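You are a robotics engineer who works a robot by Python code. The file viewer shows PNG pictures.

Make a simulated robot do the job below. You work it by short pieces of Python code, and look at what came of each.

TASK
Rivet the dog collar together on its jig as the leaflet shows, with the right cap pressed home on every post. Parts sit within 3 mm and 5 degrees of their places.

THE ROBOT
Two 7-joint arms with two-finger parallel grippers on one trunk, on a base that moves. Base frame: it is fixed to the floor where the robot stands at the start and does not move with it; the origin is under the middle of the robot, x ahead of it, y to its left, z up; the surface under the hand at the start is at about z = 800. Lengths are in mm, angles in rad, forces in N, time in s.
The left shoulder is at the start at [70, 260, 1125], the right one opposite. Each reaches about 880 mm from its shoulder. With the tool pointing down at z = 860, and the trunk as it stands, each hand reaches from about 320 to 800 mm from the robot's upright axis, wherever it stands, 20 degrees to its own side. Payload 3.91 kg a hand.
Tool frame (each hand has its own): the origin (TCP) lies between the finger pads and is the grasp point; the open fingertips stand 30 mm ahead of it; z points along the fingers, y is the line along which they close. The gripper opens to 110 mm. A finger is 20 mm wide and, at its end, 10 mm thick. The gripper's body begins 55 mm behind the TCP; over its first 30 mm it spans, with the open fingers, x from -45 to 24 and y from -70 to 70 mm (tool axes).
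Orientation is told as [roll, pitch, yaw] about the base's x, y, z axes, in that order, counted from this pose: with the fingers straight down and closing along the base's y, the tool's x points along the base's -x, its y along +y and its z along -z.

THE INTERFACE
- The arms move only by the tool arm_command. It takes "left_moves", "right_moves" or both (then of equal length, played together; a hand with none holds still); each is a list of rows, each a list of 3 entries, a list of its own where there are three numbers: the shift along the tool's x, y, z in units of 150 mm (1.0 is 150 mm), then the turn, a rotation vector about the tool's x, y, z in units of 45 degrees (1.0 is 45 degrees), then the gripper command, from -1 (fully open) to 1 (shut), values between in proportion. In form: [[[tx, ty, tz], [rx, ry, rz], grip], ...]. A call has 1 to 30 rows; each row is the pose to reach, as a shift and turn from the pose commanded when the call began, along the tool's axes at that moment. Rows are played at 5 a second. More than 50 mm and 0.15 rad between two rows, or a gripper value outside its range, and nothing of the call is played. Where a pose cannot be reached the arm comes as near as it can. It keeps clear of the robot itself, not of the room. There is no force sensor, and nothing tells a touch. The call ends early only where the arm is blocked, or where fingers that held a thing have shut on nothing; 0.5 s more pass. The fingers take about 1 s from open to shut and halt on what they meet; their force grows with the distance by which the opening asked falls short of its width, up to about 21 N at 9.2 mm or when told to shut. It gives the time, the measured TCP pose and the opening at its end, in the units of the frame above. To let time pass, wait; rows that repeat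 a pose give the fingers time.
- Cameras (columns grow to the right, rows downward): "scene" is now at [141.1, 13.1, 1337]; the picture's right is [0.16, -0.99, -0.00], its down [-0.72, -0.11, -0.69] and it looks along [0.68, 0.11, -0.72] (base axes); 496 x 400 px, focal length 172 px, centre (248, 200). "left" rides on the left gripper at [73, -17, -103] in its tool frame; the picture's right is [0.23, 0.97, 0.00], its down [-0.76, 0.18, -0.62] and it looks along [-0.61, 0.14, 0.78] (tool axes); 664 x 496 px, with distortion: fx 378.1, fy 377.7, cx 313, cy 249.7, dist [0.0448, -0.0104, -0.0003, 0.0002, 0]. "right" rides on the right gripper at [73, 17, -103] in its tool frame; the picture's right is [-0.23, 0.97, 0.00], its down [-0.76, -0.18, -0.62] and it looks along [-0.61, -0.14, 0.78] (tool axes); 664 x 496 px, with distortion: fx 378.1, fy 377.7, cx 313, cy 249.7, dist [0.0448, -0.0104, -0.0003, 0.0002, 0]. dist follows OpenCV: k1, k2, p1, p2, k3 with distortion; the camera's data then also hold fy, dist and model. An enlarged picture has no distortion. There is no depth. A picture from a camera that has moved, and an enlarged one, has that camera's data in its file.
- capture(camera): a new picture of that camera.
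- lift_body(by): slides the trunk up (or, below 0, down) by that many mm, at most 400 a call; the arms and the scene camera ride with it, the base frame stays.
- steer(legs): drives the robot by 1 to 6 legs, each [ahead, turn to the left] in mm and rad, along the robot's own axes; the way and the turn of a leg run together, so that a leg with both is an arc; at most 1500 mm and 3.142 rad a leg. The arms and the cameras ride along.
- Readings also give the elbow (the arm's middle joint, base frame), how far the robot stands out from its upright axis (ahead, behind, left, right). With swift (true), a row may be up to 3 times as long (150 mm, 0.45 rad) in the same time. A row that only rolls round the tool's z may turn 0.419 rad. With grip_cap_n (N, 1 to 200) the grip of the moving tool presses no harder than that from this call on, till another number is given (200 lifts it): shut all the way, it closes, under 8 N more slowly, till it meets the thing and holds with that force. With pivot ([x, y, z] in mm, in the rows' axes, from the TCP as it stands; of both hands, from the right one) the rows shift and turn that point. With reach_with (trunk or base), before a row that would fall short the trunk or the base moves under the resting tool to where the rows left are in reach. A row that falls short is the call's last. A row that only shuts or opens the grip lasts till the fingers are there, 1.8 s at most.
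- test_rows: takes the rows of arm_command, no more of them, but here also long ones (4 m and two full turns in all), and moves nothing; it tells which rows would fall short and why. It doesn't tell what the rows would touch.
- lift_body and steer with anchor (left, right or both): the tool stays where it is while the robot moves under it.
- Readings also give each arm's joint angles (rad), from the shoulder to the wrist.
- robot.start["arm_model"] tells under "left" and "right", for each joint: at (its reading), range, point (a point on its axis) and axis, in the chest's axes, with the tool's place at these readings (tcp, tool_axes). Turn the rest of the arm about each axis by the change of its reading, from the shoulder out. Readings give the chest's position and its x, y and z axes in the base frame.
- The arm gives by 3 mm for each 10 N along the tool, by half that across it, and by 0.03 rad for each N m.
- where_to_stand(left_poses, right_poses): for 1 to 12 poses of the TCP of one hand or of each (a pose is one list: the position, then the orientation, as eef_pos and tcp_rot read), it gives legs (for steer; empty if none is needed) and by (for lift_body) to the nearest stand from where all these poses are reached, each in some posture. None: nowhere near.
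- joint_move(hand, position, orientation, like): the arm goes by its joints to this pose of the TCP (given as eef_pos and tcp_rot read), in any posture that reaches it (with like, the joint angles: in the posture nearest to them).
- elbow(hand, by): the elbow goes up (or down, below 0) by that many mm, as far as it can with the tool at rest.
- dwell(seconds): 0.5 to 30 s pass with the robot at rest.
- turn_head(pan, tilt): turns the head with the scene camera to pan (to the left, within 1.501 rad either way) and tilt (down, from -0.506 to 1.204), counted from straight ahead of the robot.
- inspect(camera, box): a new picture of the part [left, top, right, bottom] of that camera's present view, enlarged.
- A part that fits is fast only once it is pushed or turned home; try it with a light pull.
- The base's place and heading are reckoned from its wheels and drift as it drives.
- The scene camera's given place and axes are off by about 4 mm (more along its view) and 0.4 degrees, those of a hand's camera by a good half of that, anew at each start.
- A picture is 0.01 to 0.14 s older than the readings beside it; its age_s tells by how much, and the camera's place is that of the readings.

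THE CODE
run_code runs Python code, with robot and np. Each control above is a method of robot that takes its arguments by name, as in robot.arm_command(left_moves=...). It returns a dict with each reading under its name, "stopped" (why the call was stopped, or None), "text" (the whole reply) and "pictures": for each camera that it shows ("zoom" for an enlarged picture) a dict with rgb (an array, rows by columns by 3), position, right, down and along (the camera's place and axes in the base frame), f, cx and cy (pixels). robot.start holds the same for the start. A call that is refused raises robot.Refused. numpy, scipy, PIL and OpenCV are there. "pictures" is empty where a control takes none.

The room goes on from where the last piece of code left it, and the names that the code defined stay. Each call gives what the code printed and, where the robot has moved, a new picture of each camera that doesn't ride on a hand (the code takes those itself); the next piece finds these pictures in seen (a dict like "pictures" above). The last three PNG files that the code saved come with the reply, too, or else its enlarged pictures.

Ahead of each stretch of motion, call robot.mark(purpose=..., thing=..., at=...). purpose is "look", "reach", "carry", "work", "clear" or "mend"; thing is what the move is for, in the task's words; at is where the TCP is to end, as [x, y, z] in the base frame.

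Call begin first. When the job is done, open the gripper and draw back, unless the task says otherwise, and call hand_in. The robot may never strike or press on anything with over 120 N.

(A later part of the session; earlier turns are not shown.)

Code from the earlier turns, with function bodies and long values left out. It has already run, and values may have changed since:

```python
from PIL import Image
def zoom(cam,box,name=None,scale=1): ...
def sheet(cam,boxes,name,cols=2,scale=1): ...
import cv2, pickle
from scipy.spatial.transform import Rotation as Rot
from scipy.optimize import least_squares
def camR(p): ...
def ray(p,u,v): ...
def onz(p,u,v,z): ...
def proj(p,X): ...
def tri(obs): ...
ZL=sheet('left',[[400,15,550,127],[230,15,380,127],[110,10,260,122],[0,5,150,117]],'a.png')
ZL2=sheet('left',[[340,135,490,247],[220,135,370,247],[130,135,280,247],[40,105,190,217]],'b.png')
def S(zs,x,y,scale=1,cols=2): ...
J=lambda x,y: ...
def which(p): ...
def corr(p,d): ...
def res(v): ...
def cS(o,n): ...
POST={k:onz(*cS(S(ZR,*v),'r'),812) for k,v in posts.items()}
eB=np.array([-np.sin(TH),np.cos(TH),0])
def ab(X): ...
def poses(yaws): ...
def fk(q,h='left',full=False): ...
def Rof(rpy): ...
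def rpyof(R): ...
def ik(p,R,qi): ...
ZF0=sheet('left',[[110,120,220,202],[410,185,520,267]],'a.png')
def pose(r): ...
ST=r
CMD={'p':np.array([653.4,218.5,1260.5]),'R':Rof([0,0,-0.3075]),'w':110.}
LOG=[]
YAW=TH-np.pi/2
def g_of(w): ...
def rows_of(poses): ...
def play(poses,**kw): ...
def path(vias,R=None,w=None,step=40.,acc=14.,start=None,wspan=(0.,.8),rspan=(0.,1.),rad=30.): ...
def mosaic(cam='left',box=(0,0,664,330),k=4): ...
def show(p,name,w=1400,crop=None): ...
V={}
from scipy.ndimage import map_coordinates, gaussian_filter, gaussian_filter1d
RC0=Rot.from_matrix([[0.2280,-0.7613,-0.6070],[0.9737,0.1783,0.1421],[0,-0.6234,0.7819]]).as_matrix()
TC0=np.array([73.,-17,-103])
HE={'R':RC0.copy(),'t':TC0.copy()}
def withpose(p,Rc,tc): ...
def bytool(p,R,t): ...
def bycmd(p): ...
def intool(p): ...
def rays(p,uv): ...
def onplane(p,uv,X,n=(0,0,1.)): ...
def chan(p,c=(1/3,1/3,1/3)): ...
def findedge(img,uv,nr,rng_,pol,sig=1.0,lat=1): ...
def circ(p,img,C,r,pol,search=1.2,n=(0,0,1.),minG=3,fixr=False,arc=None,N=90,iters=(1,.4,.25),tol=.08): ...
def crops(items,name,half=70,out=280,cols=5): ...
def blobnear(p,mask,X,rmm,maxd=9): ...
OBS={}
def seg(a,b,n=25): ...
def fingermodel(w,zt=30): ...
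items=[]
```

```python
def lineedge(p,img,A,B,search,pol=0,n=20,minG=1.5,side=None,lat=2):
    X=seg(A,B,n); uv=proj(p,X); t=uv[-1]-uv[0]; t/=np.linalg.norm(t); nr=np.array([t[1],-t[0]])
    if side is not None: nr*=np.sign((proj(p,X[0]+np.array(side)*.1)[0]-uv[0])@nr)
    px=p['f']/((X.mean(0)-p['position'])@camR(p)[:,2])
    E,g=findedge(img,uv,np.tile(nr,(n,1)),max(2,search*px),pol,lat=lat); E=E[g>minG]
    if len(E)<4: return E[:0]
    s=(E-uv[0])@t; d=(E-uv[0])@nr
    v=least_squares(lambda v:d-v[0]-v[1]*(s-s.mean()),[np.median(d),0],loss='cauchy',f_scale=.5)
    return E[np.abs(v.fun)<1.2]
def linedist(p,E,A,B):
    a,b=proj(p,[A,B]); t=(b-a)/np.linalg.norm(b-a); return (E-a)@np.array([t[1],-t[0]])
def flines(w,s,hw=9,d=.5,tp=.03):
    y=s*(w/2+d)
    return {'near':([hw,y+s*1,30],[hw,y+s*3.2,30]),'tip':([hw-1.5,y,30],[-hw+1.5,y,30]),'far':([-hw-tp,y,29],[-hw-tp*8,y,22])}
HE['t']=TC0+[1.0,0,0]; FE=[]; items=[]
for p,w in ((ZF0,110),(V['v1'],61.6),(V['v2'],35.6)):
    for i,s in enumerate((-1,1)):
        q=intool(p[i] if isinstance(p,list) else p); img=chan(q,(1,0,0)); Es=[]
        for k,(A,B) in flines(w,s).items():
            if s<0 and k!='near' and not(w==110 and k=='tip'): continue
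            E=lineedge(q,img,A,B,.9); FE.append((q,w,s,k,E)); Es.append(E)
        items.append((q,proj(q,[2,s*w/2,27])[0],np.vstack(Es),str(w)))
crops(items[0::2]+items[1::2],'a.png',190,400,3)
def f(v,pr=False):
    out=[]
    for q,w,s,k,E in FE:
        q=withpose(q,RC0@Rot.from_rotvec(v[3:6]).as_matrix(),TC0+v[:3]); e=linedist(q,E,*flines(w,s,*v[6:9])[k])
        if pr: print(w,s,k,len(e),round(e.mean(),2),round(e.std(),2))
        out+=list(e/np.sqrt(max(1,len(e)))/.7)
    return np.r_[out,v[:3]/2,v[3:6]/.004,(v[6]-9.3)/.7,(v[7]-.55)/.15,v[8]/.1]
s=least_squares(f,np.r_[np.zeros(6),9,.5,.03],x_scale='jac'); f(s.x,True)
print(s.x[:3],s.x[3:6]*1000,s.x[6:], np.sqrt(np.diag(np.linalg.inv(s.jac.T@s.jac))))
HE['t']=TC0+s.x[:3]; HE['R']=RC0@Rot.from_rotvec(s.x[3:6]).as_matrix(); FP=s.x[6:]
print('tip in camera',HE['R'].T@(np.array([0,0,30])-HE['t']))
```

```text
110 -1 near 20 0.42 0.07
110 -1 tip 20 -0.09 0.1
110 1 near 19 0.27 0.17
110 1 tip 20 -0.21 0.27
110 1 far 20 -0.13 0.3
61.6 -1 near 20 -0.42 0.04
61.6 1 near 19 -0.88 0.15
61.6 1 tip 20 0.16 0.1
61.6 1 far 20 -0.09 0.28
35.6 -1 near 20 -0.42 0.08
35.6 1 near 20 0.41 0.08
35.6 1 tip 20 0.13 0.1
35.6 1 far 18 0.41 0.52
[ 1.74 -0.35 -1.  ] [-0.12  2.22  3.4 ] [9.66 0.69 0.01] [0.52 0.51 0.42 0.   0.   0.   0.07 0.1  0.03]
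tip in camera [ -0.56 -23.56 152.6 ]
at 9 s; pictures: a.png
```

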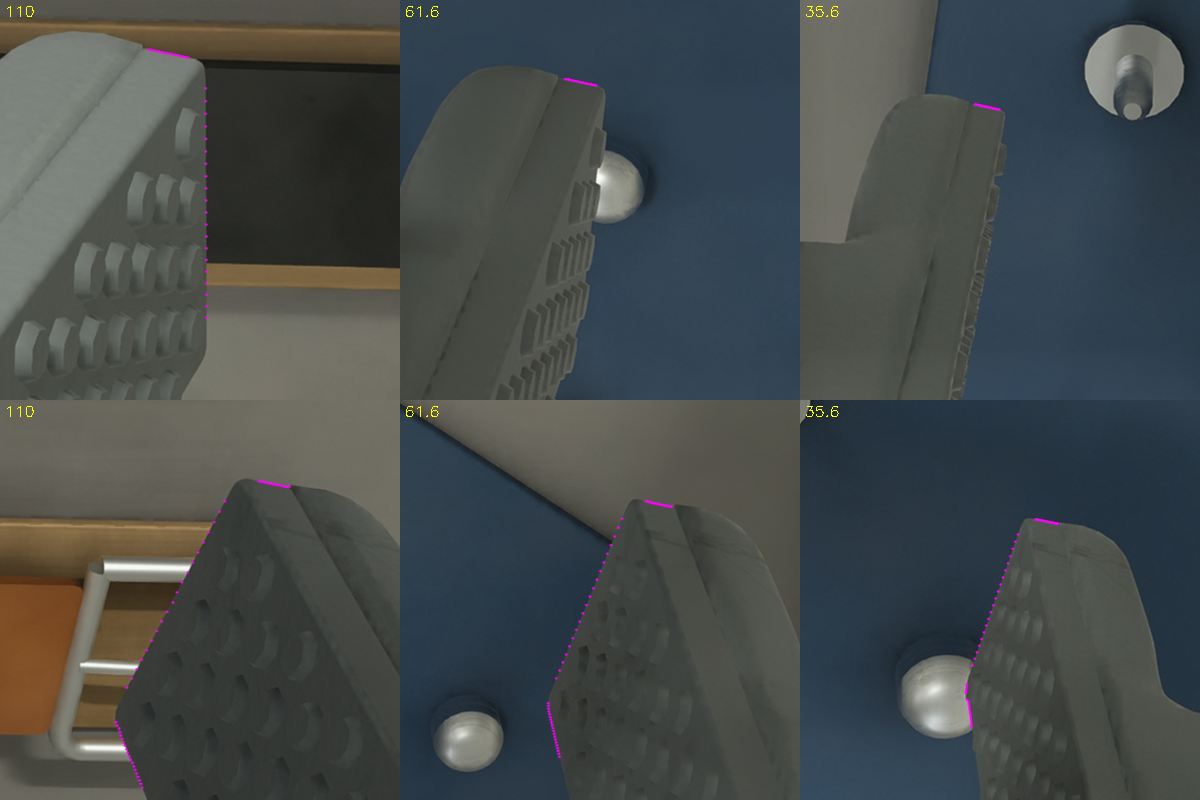

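```python
XY={k:np.array(v[:2])+[4,-8] for k,v in POST.items()}; XY['A']=np.array([570.,9])
ZC={'disc':803.5,'tip':816.0}; RCL={'disc':6.55}
VP={}   # fitted tool poses
G={'t':np.zeros(3),'r':np.zeros(3)}; GC=np.array([600,200,860.])
def predict(c):
    Rg=Rot.from_rotvec(G['r']).as_matrix(); return Rg@c['R'],Rg@(c['p']-GC)+GC+G['t']
def view(vn): return bytool(V[vn],*(VP[vn] if vn in VP else predict(V[vn]['cmd'])))
def X3(k,c): return np.r_[XY[k],ZC[c]]
def detect_posts(vn,keys,maxd=4,items=None,thr=120):
    p=view(vn); img=chan(p,(1,0,0)); O=OBS.setdefault(vn,{}); mask=(img>thr)&(p['rgb'][...,2]>thr-15)
    for k in keys:
        C=blobnear(p,mask,X3(k,'disc'),6.3,maxd)
        if C is None: continue
        f=circ(p,img,C,RCL['disc'],-1,2.0,arc=lambda t:np.abs(t)>30)
        if f is None or f['q']<.7 or abs(f['r']/RCL['disc']-1)>.05: continue
        O[k,'disc']=f; E=f['E']
        g=circ(p,img,f['C']+[0,0,ZC['tip']-ZC['disc']],1.1,-1,.7,N=30,tol=.05)
        if g is not None and g['q']>.7 and abs(g['r']-1.1)<.2: O[k,'tip']=g; E=np.vstack([E,g['E']])
        if items is not None: items.append((p,f['uv'],E,vn+k))
def readings(vn):
    p=V[vn]; R1,t1=pose(LOG[p['log']]['r'] if p['log']>=0 else ST); R2=camR(p)@RC0.T; t2=p['position']-R2@TC0
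    return Rot.from_matrix([R1,R2]).mean().as_matrix(),(t1+t2)/2
def BA(vns=None,pr=True):
    vns=[v for v in (vns or OBS) if OBS[v]]; ks=sorted({k for v in vns for k,c in OBS[v]}); cs=sorted({c for v in vns for k,c in OBS[v]}); rs=[c for c in cs if c in RCL]
    RDG={v:readings(v) for v in vns}; nv=len(vns)
    D={v:(np.array([ks.index(k) for k,c in OBS[v]]),np.array([cs.index(c) for k,c in OBS[v]]),np.array([f['uv'] for f in OBS[v].values()]),np.array([rs.index(c) if c in rs else -1 for k,c in OBS[v]]),np.array([f.get('rd',0) for f in OBS[v].values()]),np.array([f.get('sig',.4) for f in OBS[v].values()])) for v in vns}
    def un(x):
        i=6+6*nv; j=i+2*len(ks); return x[:3],x[3:6]*1e-3,x[6:i].reshape(-1,6),x[i:j].reshape(-1,2),x[j:j+len(cs)],x[j+len(cs):]
    def tp(v,gt,Rg,d):
        c=V[v]['cmd']; return Rot.from_rotvec(d[3:]*1e-3).as_matrix()@Rg@c['R'],Rg@(c['p']-GC)+GC+gt+d[:3]
    def f(x,rep=False):
        gt,gr,dv,xy,zc,rc=un(x); Rg=Rot.from_rotvec(gr).as_matrix(); out=[]
        for v,d in zip(vns,dv):
            R,t=tp(v,gt,Rg,d); ik_,ic,uv,ir,rd,sg=D[v]; X=np.c_[xy[ik_],zc[ic]]; p=V[v]
            c=(X-(t+R@HE['t']))@(R@HE['R']); e=c[:,:2]/c[:,2:]*p['f']+[p['cx'],p['cy']]-uv
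            m=(ir>=0)&(rd>0); er=rd[m]*np.linalg.norm(c[m],axis=1)-rc[ir[m]]
            out+=[(e/sg[:,None]).ravel(),er/.03,d[:3]/.6,d[3:]/2.5,(t-RDG[v][1])/.8,Rot.from_matrix(R@RDG[v][0].T).as_rotvec()/.0013]
            if rep:
                VP[v]=(R,t)
                if pr: print(v,len(uv),'px',round(float(np.sqrt((e**2).mean())),2),'dev',d,'rdg',t-RDG[v][1])
        return np.concatenate(out)
    d0=[]
    for v in vns:
        R,t=predict(V[v]['cmd']); d0.append(np.r_[VP[v][1]-t,1e3*Rot.from_matrix(VP[v][0]@R.T).as_rotvec()] if v in VP else np.zeros(6))
    s=least_squares(f,np.r_[G['t'],G['r']*1e3,np.ravel(d0),np.ravel([XY[k] for k in ks]),[ZC[c] for c in cs],[RCL[c] for c in rs]],x_scale='jac',loss='soft_l1',f_scale=2.5,max_nfev=40)
    f(s.x,True); gt,gr,dv,xy,zc,rc=un(s.x); G.update(t=gt,r=gr); XY.update(zip(ks,xy)); ZC.update(zip(cs,zc)); RCL.update(zip(rs,rc))
    print('G',gt,gr*1e3,'Z',{c:round(float(ZC[c]),2) for c in cs},'R',{c:round(float(RCL[c]),3) for c in rs})
OBS={}; items=[]
for vn in ('v1','v2'): detect_posts(vn,POST,items=items)
BA()
detect_posts('v0',POST,items=items,thr=95)
for vn in ('v1','v2'): detect_posts(vn,POST)
BA(); print(XY); crops(items,'a.png',60,200,6)
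```

```text
v1 10 px 0.04 dev [ 0.17  0.07  0.15 -0.05  0.14 -1.56] rdg [-0.53  0.33 -0.45]
v2 14 px 0.03 dev [-0.17 -0.07 -0.15  0.04 -0.45  1.74] rdg [ 0.53 -0.33  0.45]
G [-2.04 -0.51  0.45] [ 3.05 -2.24 -1.1 ] Z {'disc': 805.86, 'tip': 817.67} R {'disc': 6.55}
v1 10 px 0.04 dev [-0.13  0.16  0.08  0.38 -1.3  -1.42] rdg [-0.02  0.53 -0.57]
v2 14 px 0.03 dev [-0.29  0.1  -0.2   0.4  -2.04  1.96] rdg [ 0.96 -0.06  0.41]
v0 12 px 0.05 dev [ 0.43 -0.26  0.12 -2.77  1.13  1.05] rdg [-0.94 -0.45  0.15]
G [-1.54 -0.43  0.37] [ 2.82 -0.24 -1.23] Z {'disc': 805.92, 'tip': 817.72} R {'disc': 6.551}
{'A': array([568.01,  12.34]), 'B': array([584.95, -56.42]), 'C': array([614.12, -80.87]), 'D': array([ 658.14, -119.46]), 'E': array([698.83, -26.59]), 'F': array([728.84, -53.36]), 'G': array([731.85, -11.53]), 'H': array([761.85, -11.64])}
at 9 s; pictures: a.png
```

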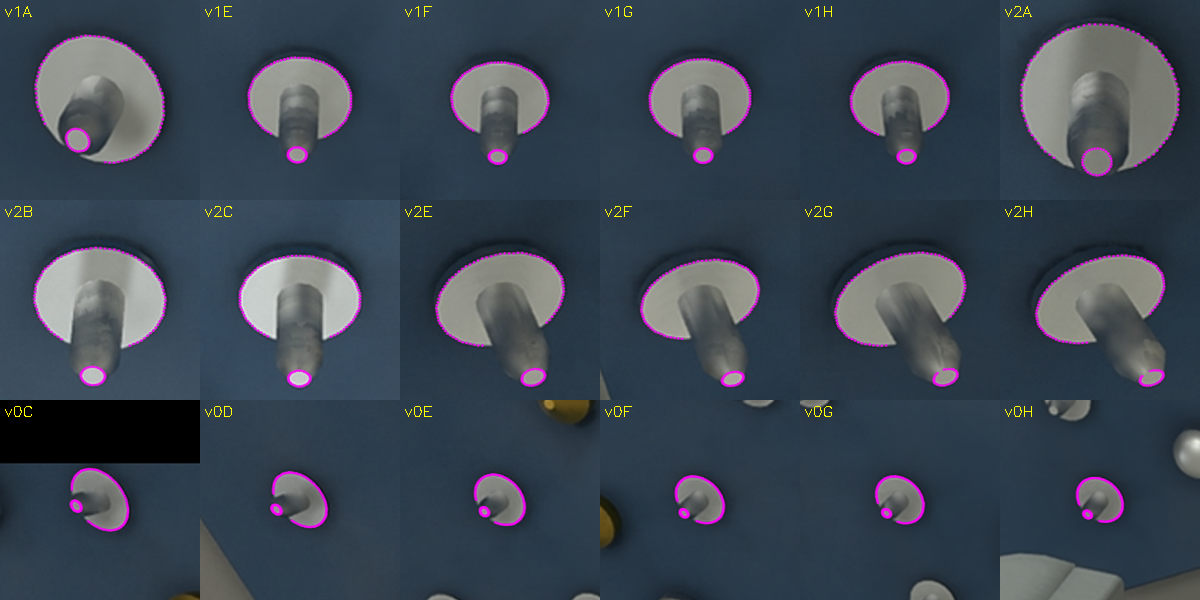

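```python
RW=Rof([0,0,YAW])
def tocmd(p,R,ref=None):
    Rg=Rot.from_rotvec(G['r']).as_matrix()
    if ref is None: return Rg.T@(np.array(p)-GC-G['t'])+GC, Rg.T@R
    c=V[ref]['cmd']; Rt,pt=VP[ref]
    return c['p']+Rg.T@(np.array(p)-pt), (Rt@c['R'].T).T@R
def locate(vn,pr=True):
    p=V[vn]; O=OBS[vn]; X=np.array([X3(k,c) for k,c in O]); uv=np.array([f['uv'] for f in O.values()]); R0,t0=predict(p['cmd'])
    rr=[(i,f['rd'],RCL[c]) for i,((k,c),f) in enumerate(O.items()) if c in RCL and f.get('rd',0)>0]; sg=np.array([f.get('sig',.3) for f in O.values()])[:,None]
    def f(d):
        q=bytool(p,Rot.from_rotvec(d[3:]*1e-3).as_matrix()@R0,t0+d[:3])
        return np.r_[((proj(q,X)-uv)/sg).ravel(),[(rd*np.linalg.norm(X[i]-q['position'])-r)/.03 for i,rd,r in rr],d[:3]/1.,d[3:]/3.]
    s=least_squares(f,np.zeros(6),loss='soft_l1',f_scale=2.5); d=s.x; VP[vn]=(Rot.from_rotvec(d[3:]*1e-3).as_matrix()@R0,t0+d[:3])
    if pr: print(vn,'n',len(X),'res',round(float(np.sqrt(np.mean(s.fun[:2*len(X)]**2))),2),'dev',d,'pose',VP[vn][1],1e3*(rpyof(VP[vn][0])-[0,0,YAW]))
def totool(vn,X): return VP[vn][0].T@(np.array(X)-VP[vn][1])
robot.mark(purpose='reach',thing='rivet post',at=[568,12,838])
p,R=tocmd(X3('A','disc')+[0,0,32.2],RW,'v2')
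r=play(path([p+[0,0,22],p],R,16,acc=11,rad=14,rspan=(0,.7),wspan=(0,.6)))
V['v3']=mosaic(box=(215,85,560,335),k=4); items=[]; detect_posts('v3',POST,items=items); locate('v3'); print(list(OBS['v3']),totool('v3',X3('A','disc')))
show(V['v3'],'a.png',1100)
```

```text
t 10.3 cmd [570.06  12.58 838.49] err [-1.96 -0.58 -0.89] rot(mrad) [ 3.8  -0.12  2.45] w 15.6 
v3 n 1 res 0.01 dev [ 0.01  0.41 -0.11  0.16  0.12  0.48] pose [568.3   12.66 838.21] [-2.17  0.19 -1.48]
[('E', 'disc')] [-0.25 -0.28 32.3 ]
at 10 s; pictures: scene, a.png
```

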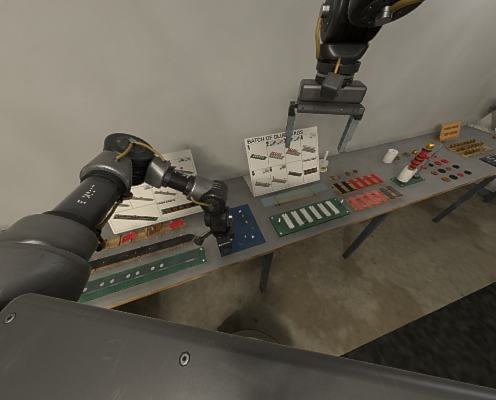

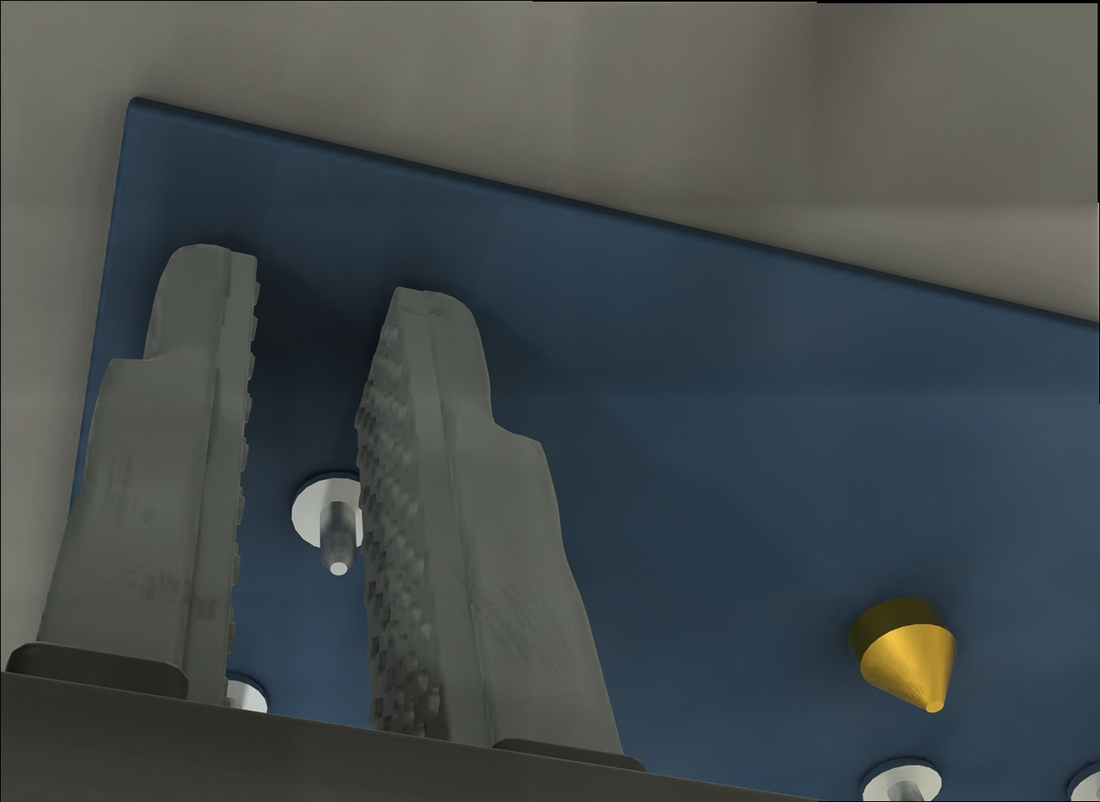

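```python
c=robot.capture(camera='left')['pictures']['left']; show(c,'a.png',1300)
print(proj(view('v3'),[X3(k,'disc') for k in 'ABCE'])*1100/V['v3']['rgb'].shape[1])
zoom('scene',[195,195,275,262],'b.png',2.4)
c2=robot.capture(camera='right')['pictures']['right']; show(c2,'c.png',900)
```

```text
[[307.19 332.39]
 [226.99 710.1 ]
 [326.07 841.52]
 [902.01 790.41]]
at 10 s; pictures: a.png, b.png, c.png
```

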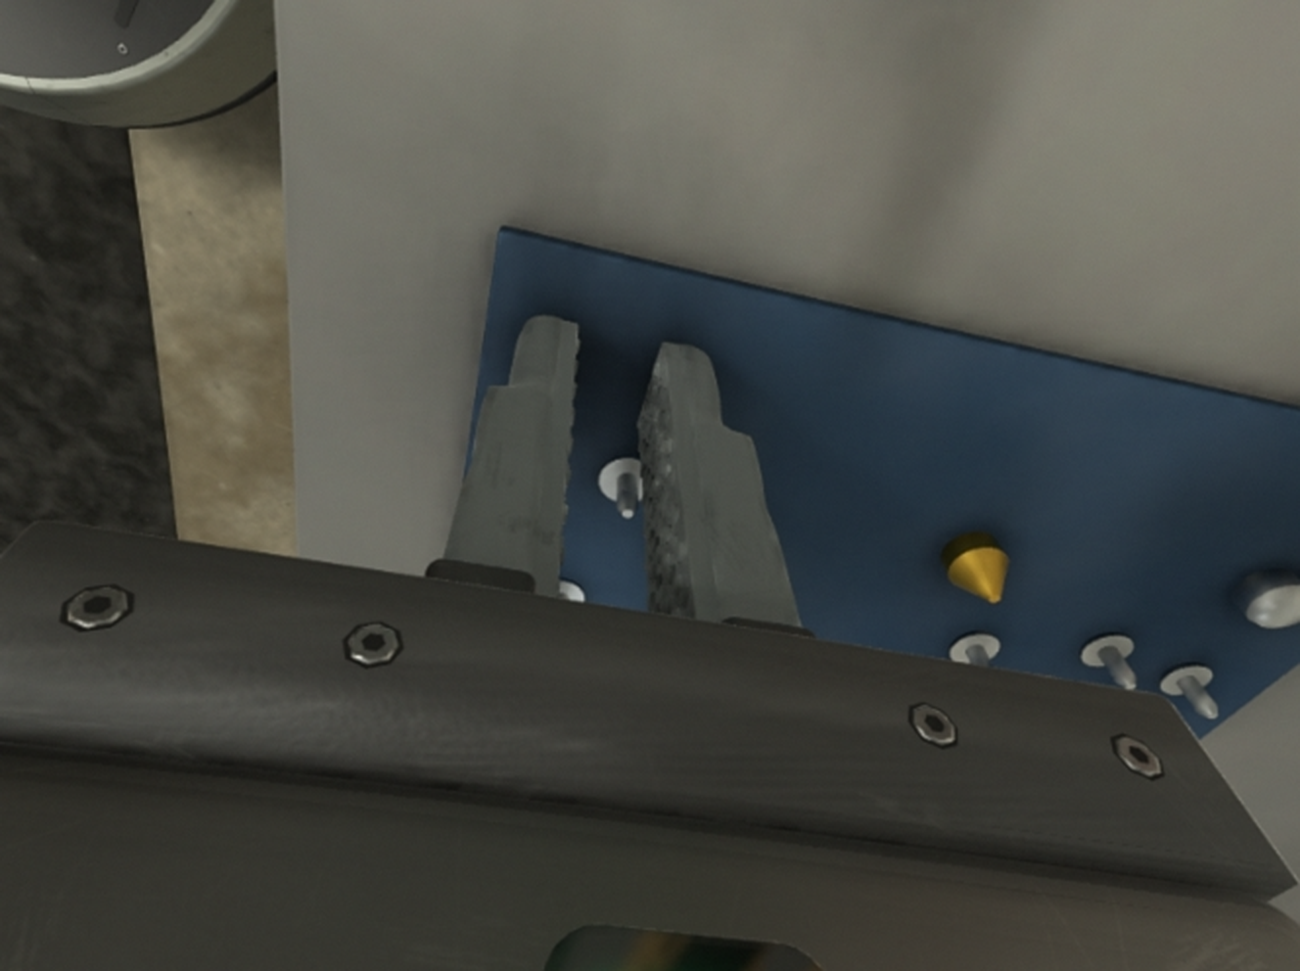

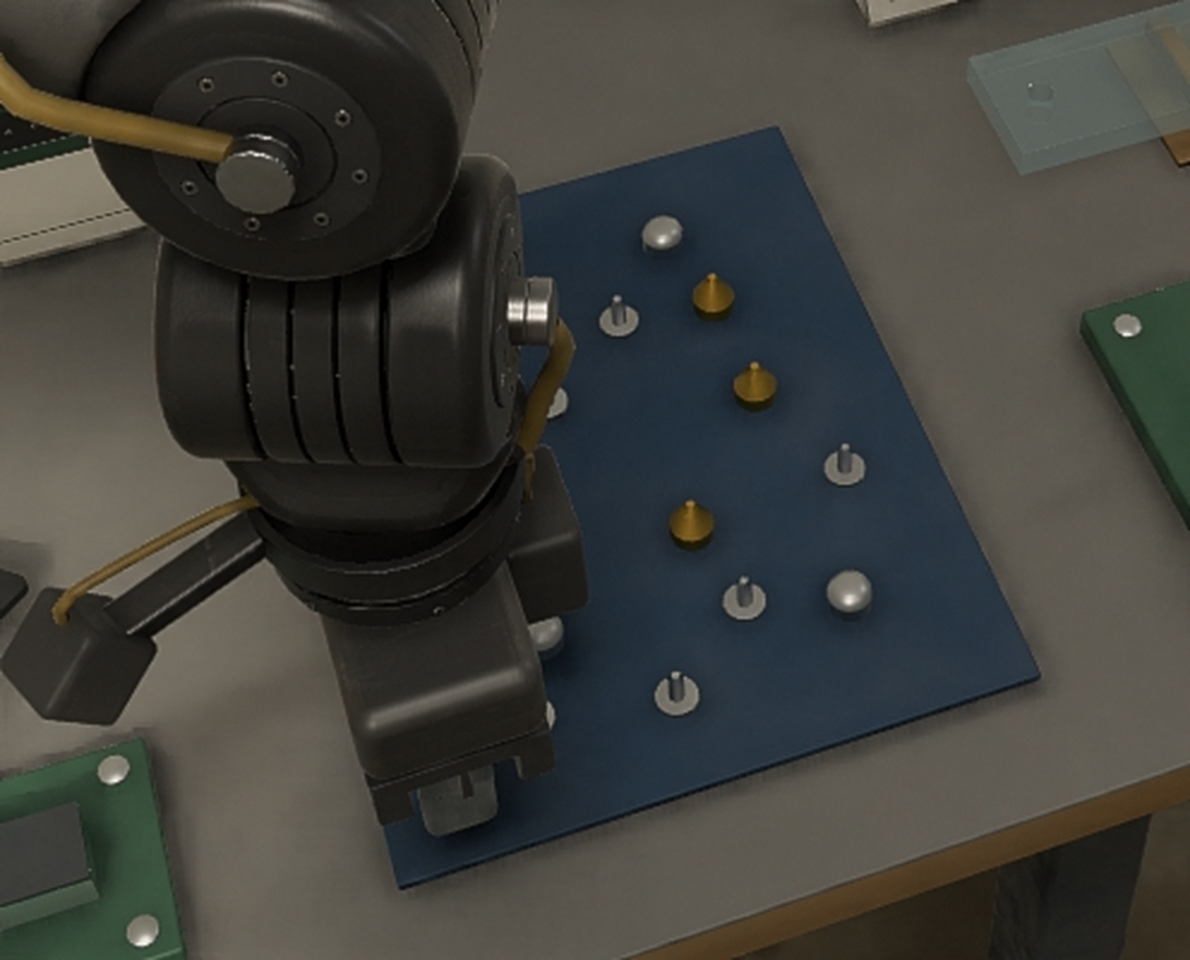

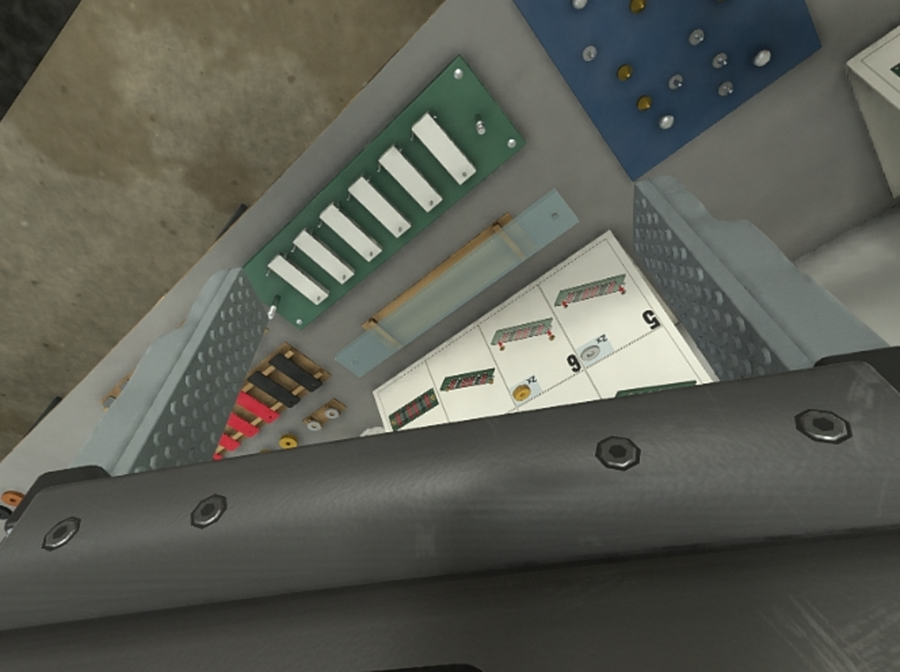

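```python
V['v3']=mosaic(box=(215,85,664,380),k=4); OBS['v3']={}; VP.pop('v3')
p=view('v3'); img=chan(p,(1,0,0))
detect_posts('v3','EGH'); locate('v3'); p=view('v3')
cc=dict(c); cc=withpose(cc,camR(p),p['position']); Xn=onz(cc,625*664/1300,481*664/1300,ZC['disc'])
f=circ(p,img,Xn,6.55,-1,1.5,fixr=True,arc=lambda t:np.abs(t)>30); g=circ(p,img,f['C']+[0,0,11.8],1.1,-1,.7,N=30,tol=.05)
print(f['C'],f['q'],g['C'],g['q'],totool('v3',f['C']))
XY['A2']=f['C'][:2]; OBS['v3']['A2','tip']=g
p2=view('v2'); d1=onplane(p2,np.array([[664,517]])*1.69286,[0,0,811])[0]; print('d1',d1,totool('v3',d1))
crops([(p,f['uv'],np.vstack([f['E'],g['E']]),'A')],'a.png',120,400)
```

```text
v3 n 3 res 0.2 dev [ 0.03  0.24  0.03 -0.5   1.64  1.61] pose [568.33  12.49 838.35] [-3.78 -0.14 -0.36]
[584.19 -12.93 805.92] 0.6 [584.15 -12.91 817.72] 1.0 [-28.08  10.54  32.4 ]
d1 [610.13 -16.57 811.  ] [-36.87  35.19  27.23]
at 10 s; pictures: a.png
```

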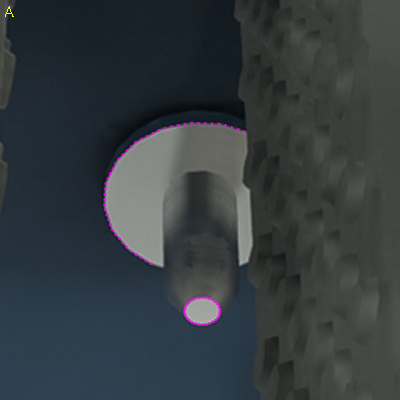

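```python
robot.mark(purpose='reach',thing='rivet post',at=[584,-13,838])
p,R=tocmd(X3('A2','disc')+[0,0,32.3],RW,'v3')
r=play(path([p+22*eB,p],R,12.3,acc=5,step=10,rad=6,wspan=(0,.01)))
V['v4']=mosaic(box=(230,120,396,244),k=4); p=view('v4'); img=chan(p,(1,0,0))
f=circ(p,img,X3('A2','disc'),6.55,-1,1.2,fixr=True,arc=lambda t:np.abs(t)>30); g=circ(p,img,f['C']+[0,0,11.8],1.1,-1,.7,N=30,tol=.05)
R_,t_=predict(CMD); print(f['C'],f['q'],g['C'],g['q'],R_.T@(g['C']-t_))
show(V['v4'],'a.png',800)
```

```text
t 11.7 cmd [585.96 -12.81 838.42] err [-1.36 -1.09 -0.82] rot(mrad) [2.49 5.52 2.09] w 12.6 
[584.54 -12.33 805.92] 0.8933333333333333 [584.44 -12.31 817.72] 1.0 [ 0.78  0.42 20.47]
at 12 s; pictures: scene, a.png
```

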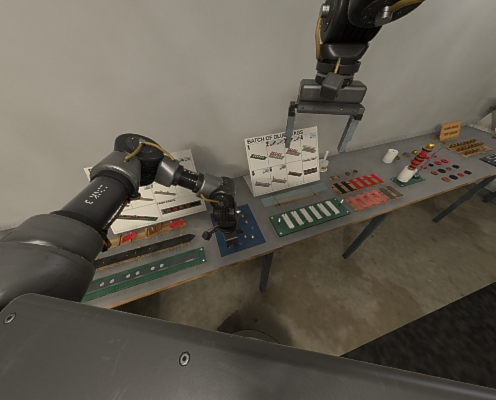

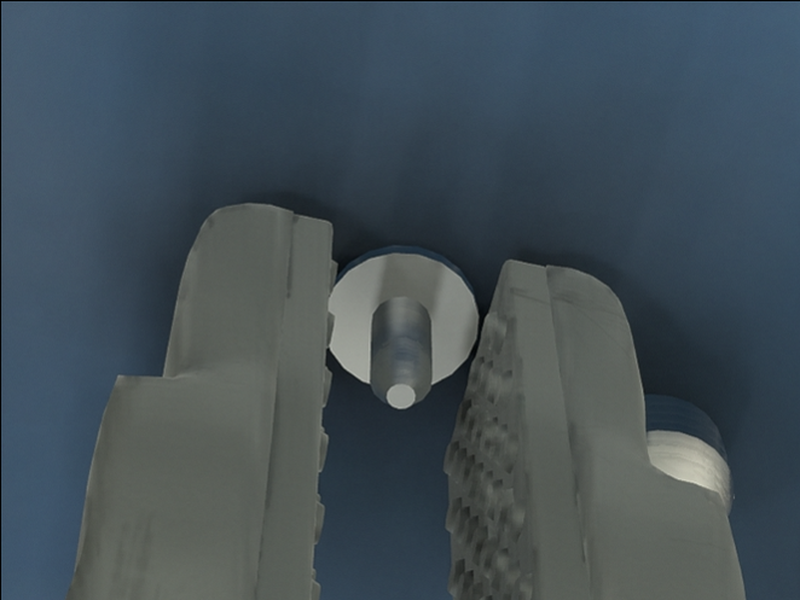

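```python
r=play([(CMD['p'],CMD['R'],0.)],grip_cap_n=10)
V['v5']=mosaic(box=(258,145,368,227),k=6); show(V['v5'],'a.png',800)
```

```text
t 13.2 cmd [585.96 -12.81 838.42] err [-0.96 -0.69 -1.32] rot(mrad) [1.14 2.17 2.09] w 3.9
at 13 s; pictures: scene, a.png
```

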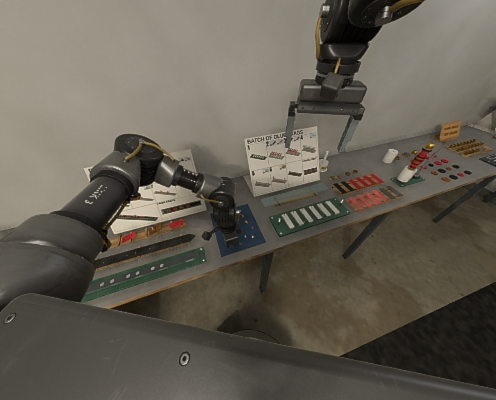

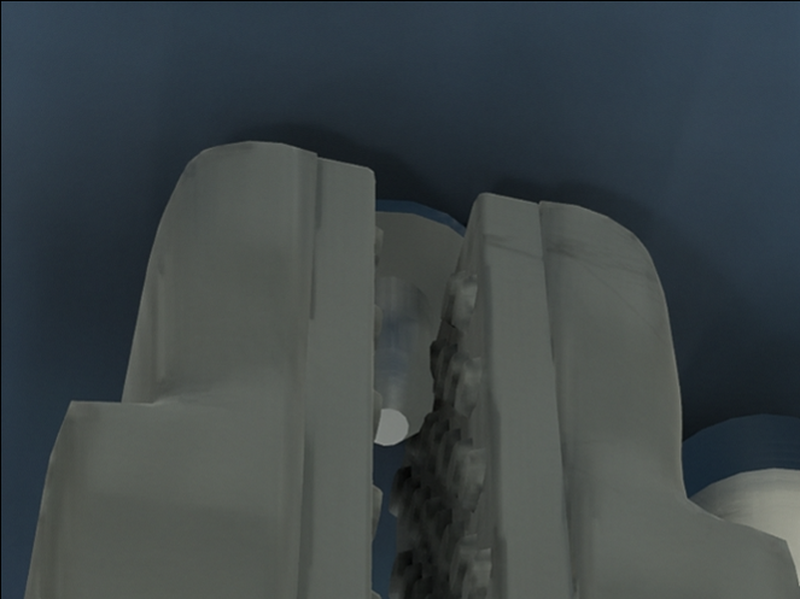

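```python
def heldpost(p,x0=0.,zd=32.3,items=None):
    q=intool(p); img=chan(q,(1,0,0))
    g=circ(q,img,[x0,0,zd-11.8],1.1,-1,.9,N=36,tol=.04,fixr=True)
    f=circ(q,img,g['C']+[0,0,11.8],RCL['disc'],-1,.8,fixr=True,arc=lambda t:np.abs(t)>125,N=240,minG=1.5)
    Q=onplane(q,f['E'],[0,0,zd]); Q=Q[(Q[:,1]>-.3)&(Q[:,1]<2.6)]
    xd=np.median(Q[:,0]-np.sqrt(RCL['disc']**2-(Q[:,1]-g['C'][1])**2)) if len(Q) else np.nan
    print('held: tip',g['C'],round(g['q'],2),'disc x',round(xd,2),len(Q))
    if items is not None: items.append((q,g['uv']-[0,60],np.vstack([f['E'],g['E']]),'held'))
    return np.array([g['C'][0] if np.isnan(xd) else xd,g['C'][1],zd]),g
items=[]; print(heldpost(V['v5'],.7,items=items)[0], [round(f['r'],3) for v in ('v1','v2') for (k,c),f in OBS[v].items() if c=='tip'])
# first guess of the jig from the start view
Ls=[bytool(z,Rof([0,0,0]),np.array([478.9,391.5,1126.0])) for z in ZL]; Ls2=[bytool(z,Rof([0,0,0]),np.array([478.9,391.5,1126.0])) for z in ZL2]
ZC['pk']=821.; ZC['hole']=816.5
for i,xy in enumerate(((256,261),(114,258),(1292,256),(1151,252),(917,245),(776,242),(403,752),(258,749))):
    o=S(Ls,*xy); f=circ(o[0],chan(o[0]),onz(*o,821),6.8,-1); XY['pk%d'%(i+1)]=f['C'][:2]; print(f['C'],round(f['r'],2),f['q'])
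for i,xy in enumerate(((480,124),(360,120),(162,115),(41,112),(1036,107),(915,104),(714,98),(324,592))):
    o=S(Ls2,*xy); XY['h%d'%(i+1)]=onz(*o,816.5)[:2]
robot.mark(purpose='carry',thing='rivet post',at=[471,535,854])
pm=X3('pk5','pk')+[0,0,95]-22*eB
p,R=tocmd(pm,RW)
r=play(path([CMD['p']+[0,0,60],p],R,rad=40))
V['v6']=mosaic(box=(130,0,664,340),k=4); print(show(V['v6'],'a.png'))
heldpost(V['v6'],.7,items=items); crops(items,'b.png',130,400)
```

```text
held: tip [-0.19  0.06 20.5 ] 0.69 disc x -0.17 17
[-0.17  0.06 32.3 ] [np.float64(1.148), np.float64(1.159), np.float64(1.166), np.float64(1.158), np.float64(1.161), np.float64(1.149), np.float64(1.156), np.float64(1.163), np.float64(1.16), np.float64(1.162), np.float64(1.161), np.float64(1.156)]
[470.64 539.15 821.  ] 6.51 0.8333333333333334
[477.09 507.83 821.  ] 6.56 0.8333333333333334
[487.77 455.98 821.  ] 6.63 0.9333333333333333
[494.2  424.69 821.  ] 6.65 0.9555555555555556
[504.88 372.91 821.  ] 6.66 0.9333333333333333
[511.32 341.64 821.  ] 6.64 0.9333333333333333
[521.97 289.87 821.  ] 6.57 0.8666666666666667
[528.41 258.62 821.  ] 6.52 0.8444444444444444
t 16.4 cmd [510.69 351.84 915.22] err [-2.19  0.06  0.08] rot(mrad) [ 0.86 -0.65 -1.51] w 3.9 
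1.4978571428571428
held: tip [ 0.36  0.63 20.5 ] 0.25 disc x -0.06 1
at 16 s; pictures: scene, a.png, b.png
```

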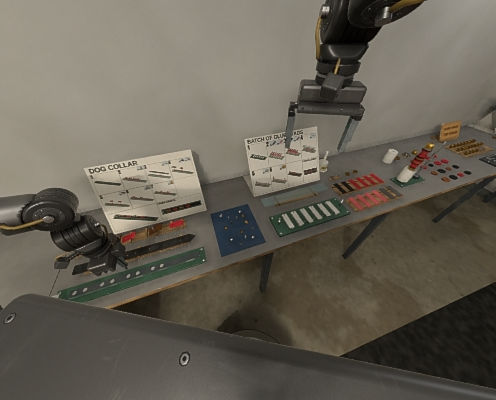

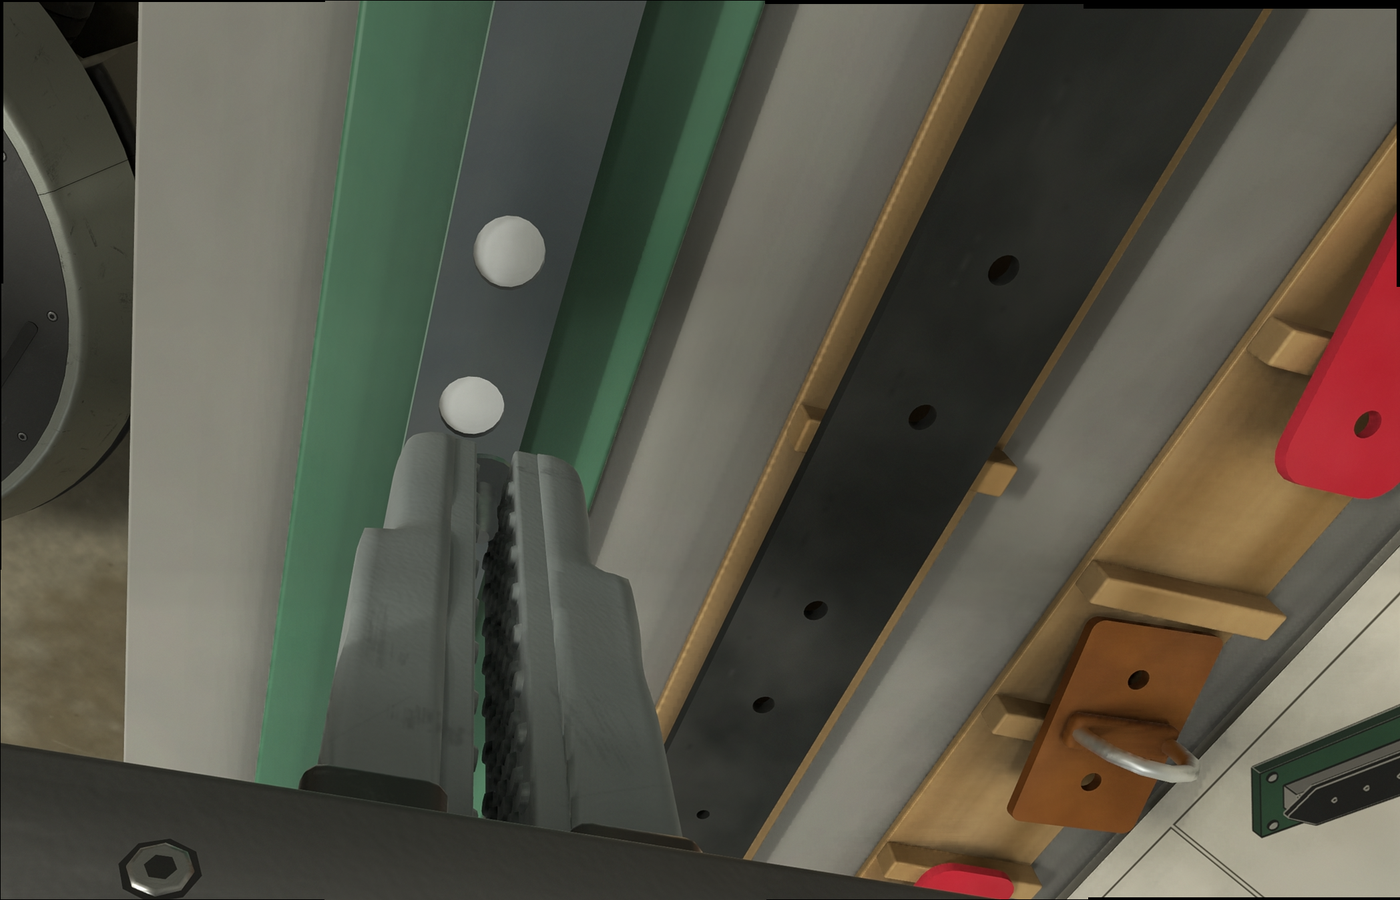

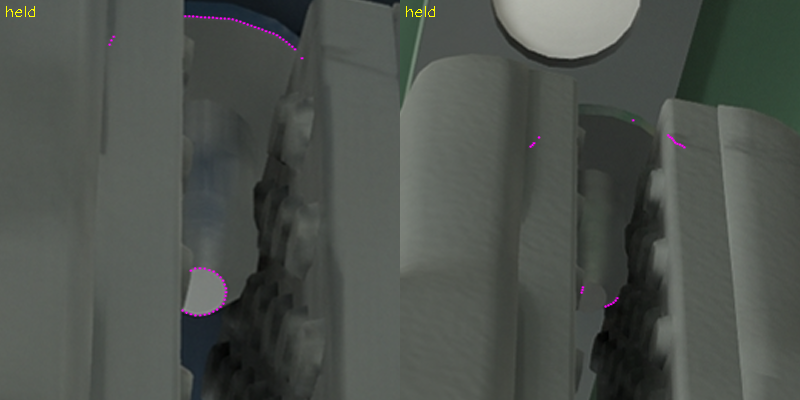

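```python
RCL.update(pk=6.8,hole=2.75); PKD=1.5
def pocket(p,img,C,r=6.8,dep=None):
    f=circ(p,img,C,r-.2,-1,2.0,tol=.25)
    if f is None or len(f['E'])<40: return None
    C=f['C']; E=f['E']; e1=C-p['position']; e1[2]=0; e1/=np.linalg.norm(e1); far=(onplane(p,E,C)-C)@e1>0
    def g(v):
        Q=np.where(far[:,None],onplane(p,E,C-[0,0,v[3]]),onplane(p,E,C))
        return np.r_[np.linalg.norm(Q[:,:2]-v[:2],axis=1)-v[2],(v[3]-(dep or 1.5))*(10 if dep else .01)]
    s=least_squares(g,[C[0],C[1],r,dep or 1.5],loss='cauchy',f_scale=.1); v=s.x; C=np.r_[v[:2],C[2]]; inl=np.abs(s.fun[:-1])<.16
    return dict(C=C,r=v[2],dep=v[3],uv=proj(p,C)[0],E=E[inl],q=inl.sum()/90,rd=v[2]/np.linalg.norm(C-p['position']))
def detect_jig(vn,pks=(),hs=range(1,9),maxd=3,items=None,dep=None,pr=False,p=None):
    p=p or view(vn); img=chan(p,(1,0,0)); O=OBS.setdefault(vn,{}); blue=gaussian_filter(chan(p,(0,.3,.7)),1)
    for i in pks:
        k='pk%d'%i; C=blobnear(p,img>115,X3(k,'pk'),6.3,maxd)
        f=None if C is None else pocket(p,img,C,RCL['pk'],dep)
        if f is None: continue
        if pr: print(k,f['C'],round(f['r'],2),round(f['dep'],2),round(f['q'],2))
        if f['q']>.75 and abs(f['r']/RCL['pk']-1)<.05:
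            O[k,'pk']=f
            if items is not None: items.append((p,f['uv'],f['E'],vn+k))
    for i in hs:
        k='h%d'%i; X=X3(k,'hole'); px=p['f']/((X-p['position'])@camR(p)[:,2]); c=proj(p,X)[0]; H,W=blue.shape; h=int((maxd+8)*px)
        if px<0 or not(3*px<c[0]<W-3*px and 3*px<c[1]<H-3*px): continue
        t=np.linspace(0,2*np.pi,24,endpoint=False); U=np.c_[np.cos(t),np.sin(t),0*t]; best=(-1e9,None)
        gs=np.arange(-maxd,maxd+.01,.4); Cs=np.array([X+[a,b,0] for a in gs for b in gs])
        def smp(rr):
            uv=proj(p,(Cs[:,None]+rr*U[None]).reshape(-1,3)); return map_coordinates(blue,[uv[:,1]-.5,uv[:,0]-.5],order=1,mode='nearest').reshape(len(Cs),-1)
        sc=np.clip(smp(3.15)-smp(2.35),-3,6).mean(1)
        f=circ(p,blue,Cs[sc.argmax()],RCL['hole'],1,.7,N=48,minG=.8)
        if f is None: continue
        if pr: print(k,f['C'],round(f['r'],2),round(f['q'],2))
        if f['q']>.6 and abs(f['r']/RCL['hole']-1)<.08:
            O[k,'hole']=f; f['sig']=.6
            if items is not None: items.append((p,f['uv'],f['E'],vn+k))
items=[]; detect_jig('v6',(5,6),maxd=6,items=items,pr=True)
sh=np.mean([f['C'][:2]-XY[k] for (k,c),f in OBS['v6'].items() if c=='pk'],0); print('shift',sh)
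for k in XY:
    if k[0] in 'ph': XY[k]=XY[k]+sh
p,R=tocmd(X3('pk1','pk')+[0,0,32.3+25]-18*eB,RW)
r=play(path([p],R)); print(r['left_joint angles'])
V['v7']=mosaic(box=(130,0,664,340),k=4); print(show(V['v7'],'a.png'))
detect_jig('v7',(1,),maxd=6,items=items,pr=True); crops(items,'b.png',80,220,6)
```

```text
pk5 [507.13 369.14 821.  ] 6.87 1.83 1.0
pk6 [513.48 337.49 821.  ] 6.86 1.83 1.0
h5 [597.97 405.83 816.5 ] 2.93 1.0
h6 [604.1  374.32 816.5 ] 2.92 1.0
h7 [614.24 322.16 816.5 ] 2.91 1.0
h8 [620.35 290.68 816.5 ] 2.89 1.0
shift [ 2.21 -3.95]
t 18.3 cmd [477.63 517.89 877.06] err [-2.53 -0.39  0.84] rot(mrad) [ 0.86 -0.65 -1.51] w 3.9 
[1.648, 1.84, -2.079, 1.918, -1.157, -0.162, 0.557]
1.4978571428571428
pk1 [472.85 536.29 821.  ] 6.88 1.97 1.0
h1 [564.51 573.27 816.5 ] 2.93 1.0
h2 [570.66 541.8  816.5 ] 2.92 1.0
h3 [580.83 489.65 816.5 ] 2.92 1.0
h4 [586.99 458.19 816.5 ] 2.91 1.0
at 18 s; pictures: scene, a.png, b.png
```

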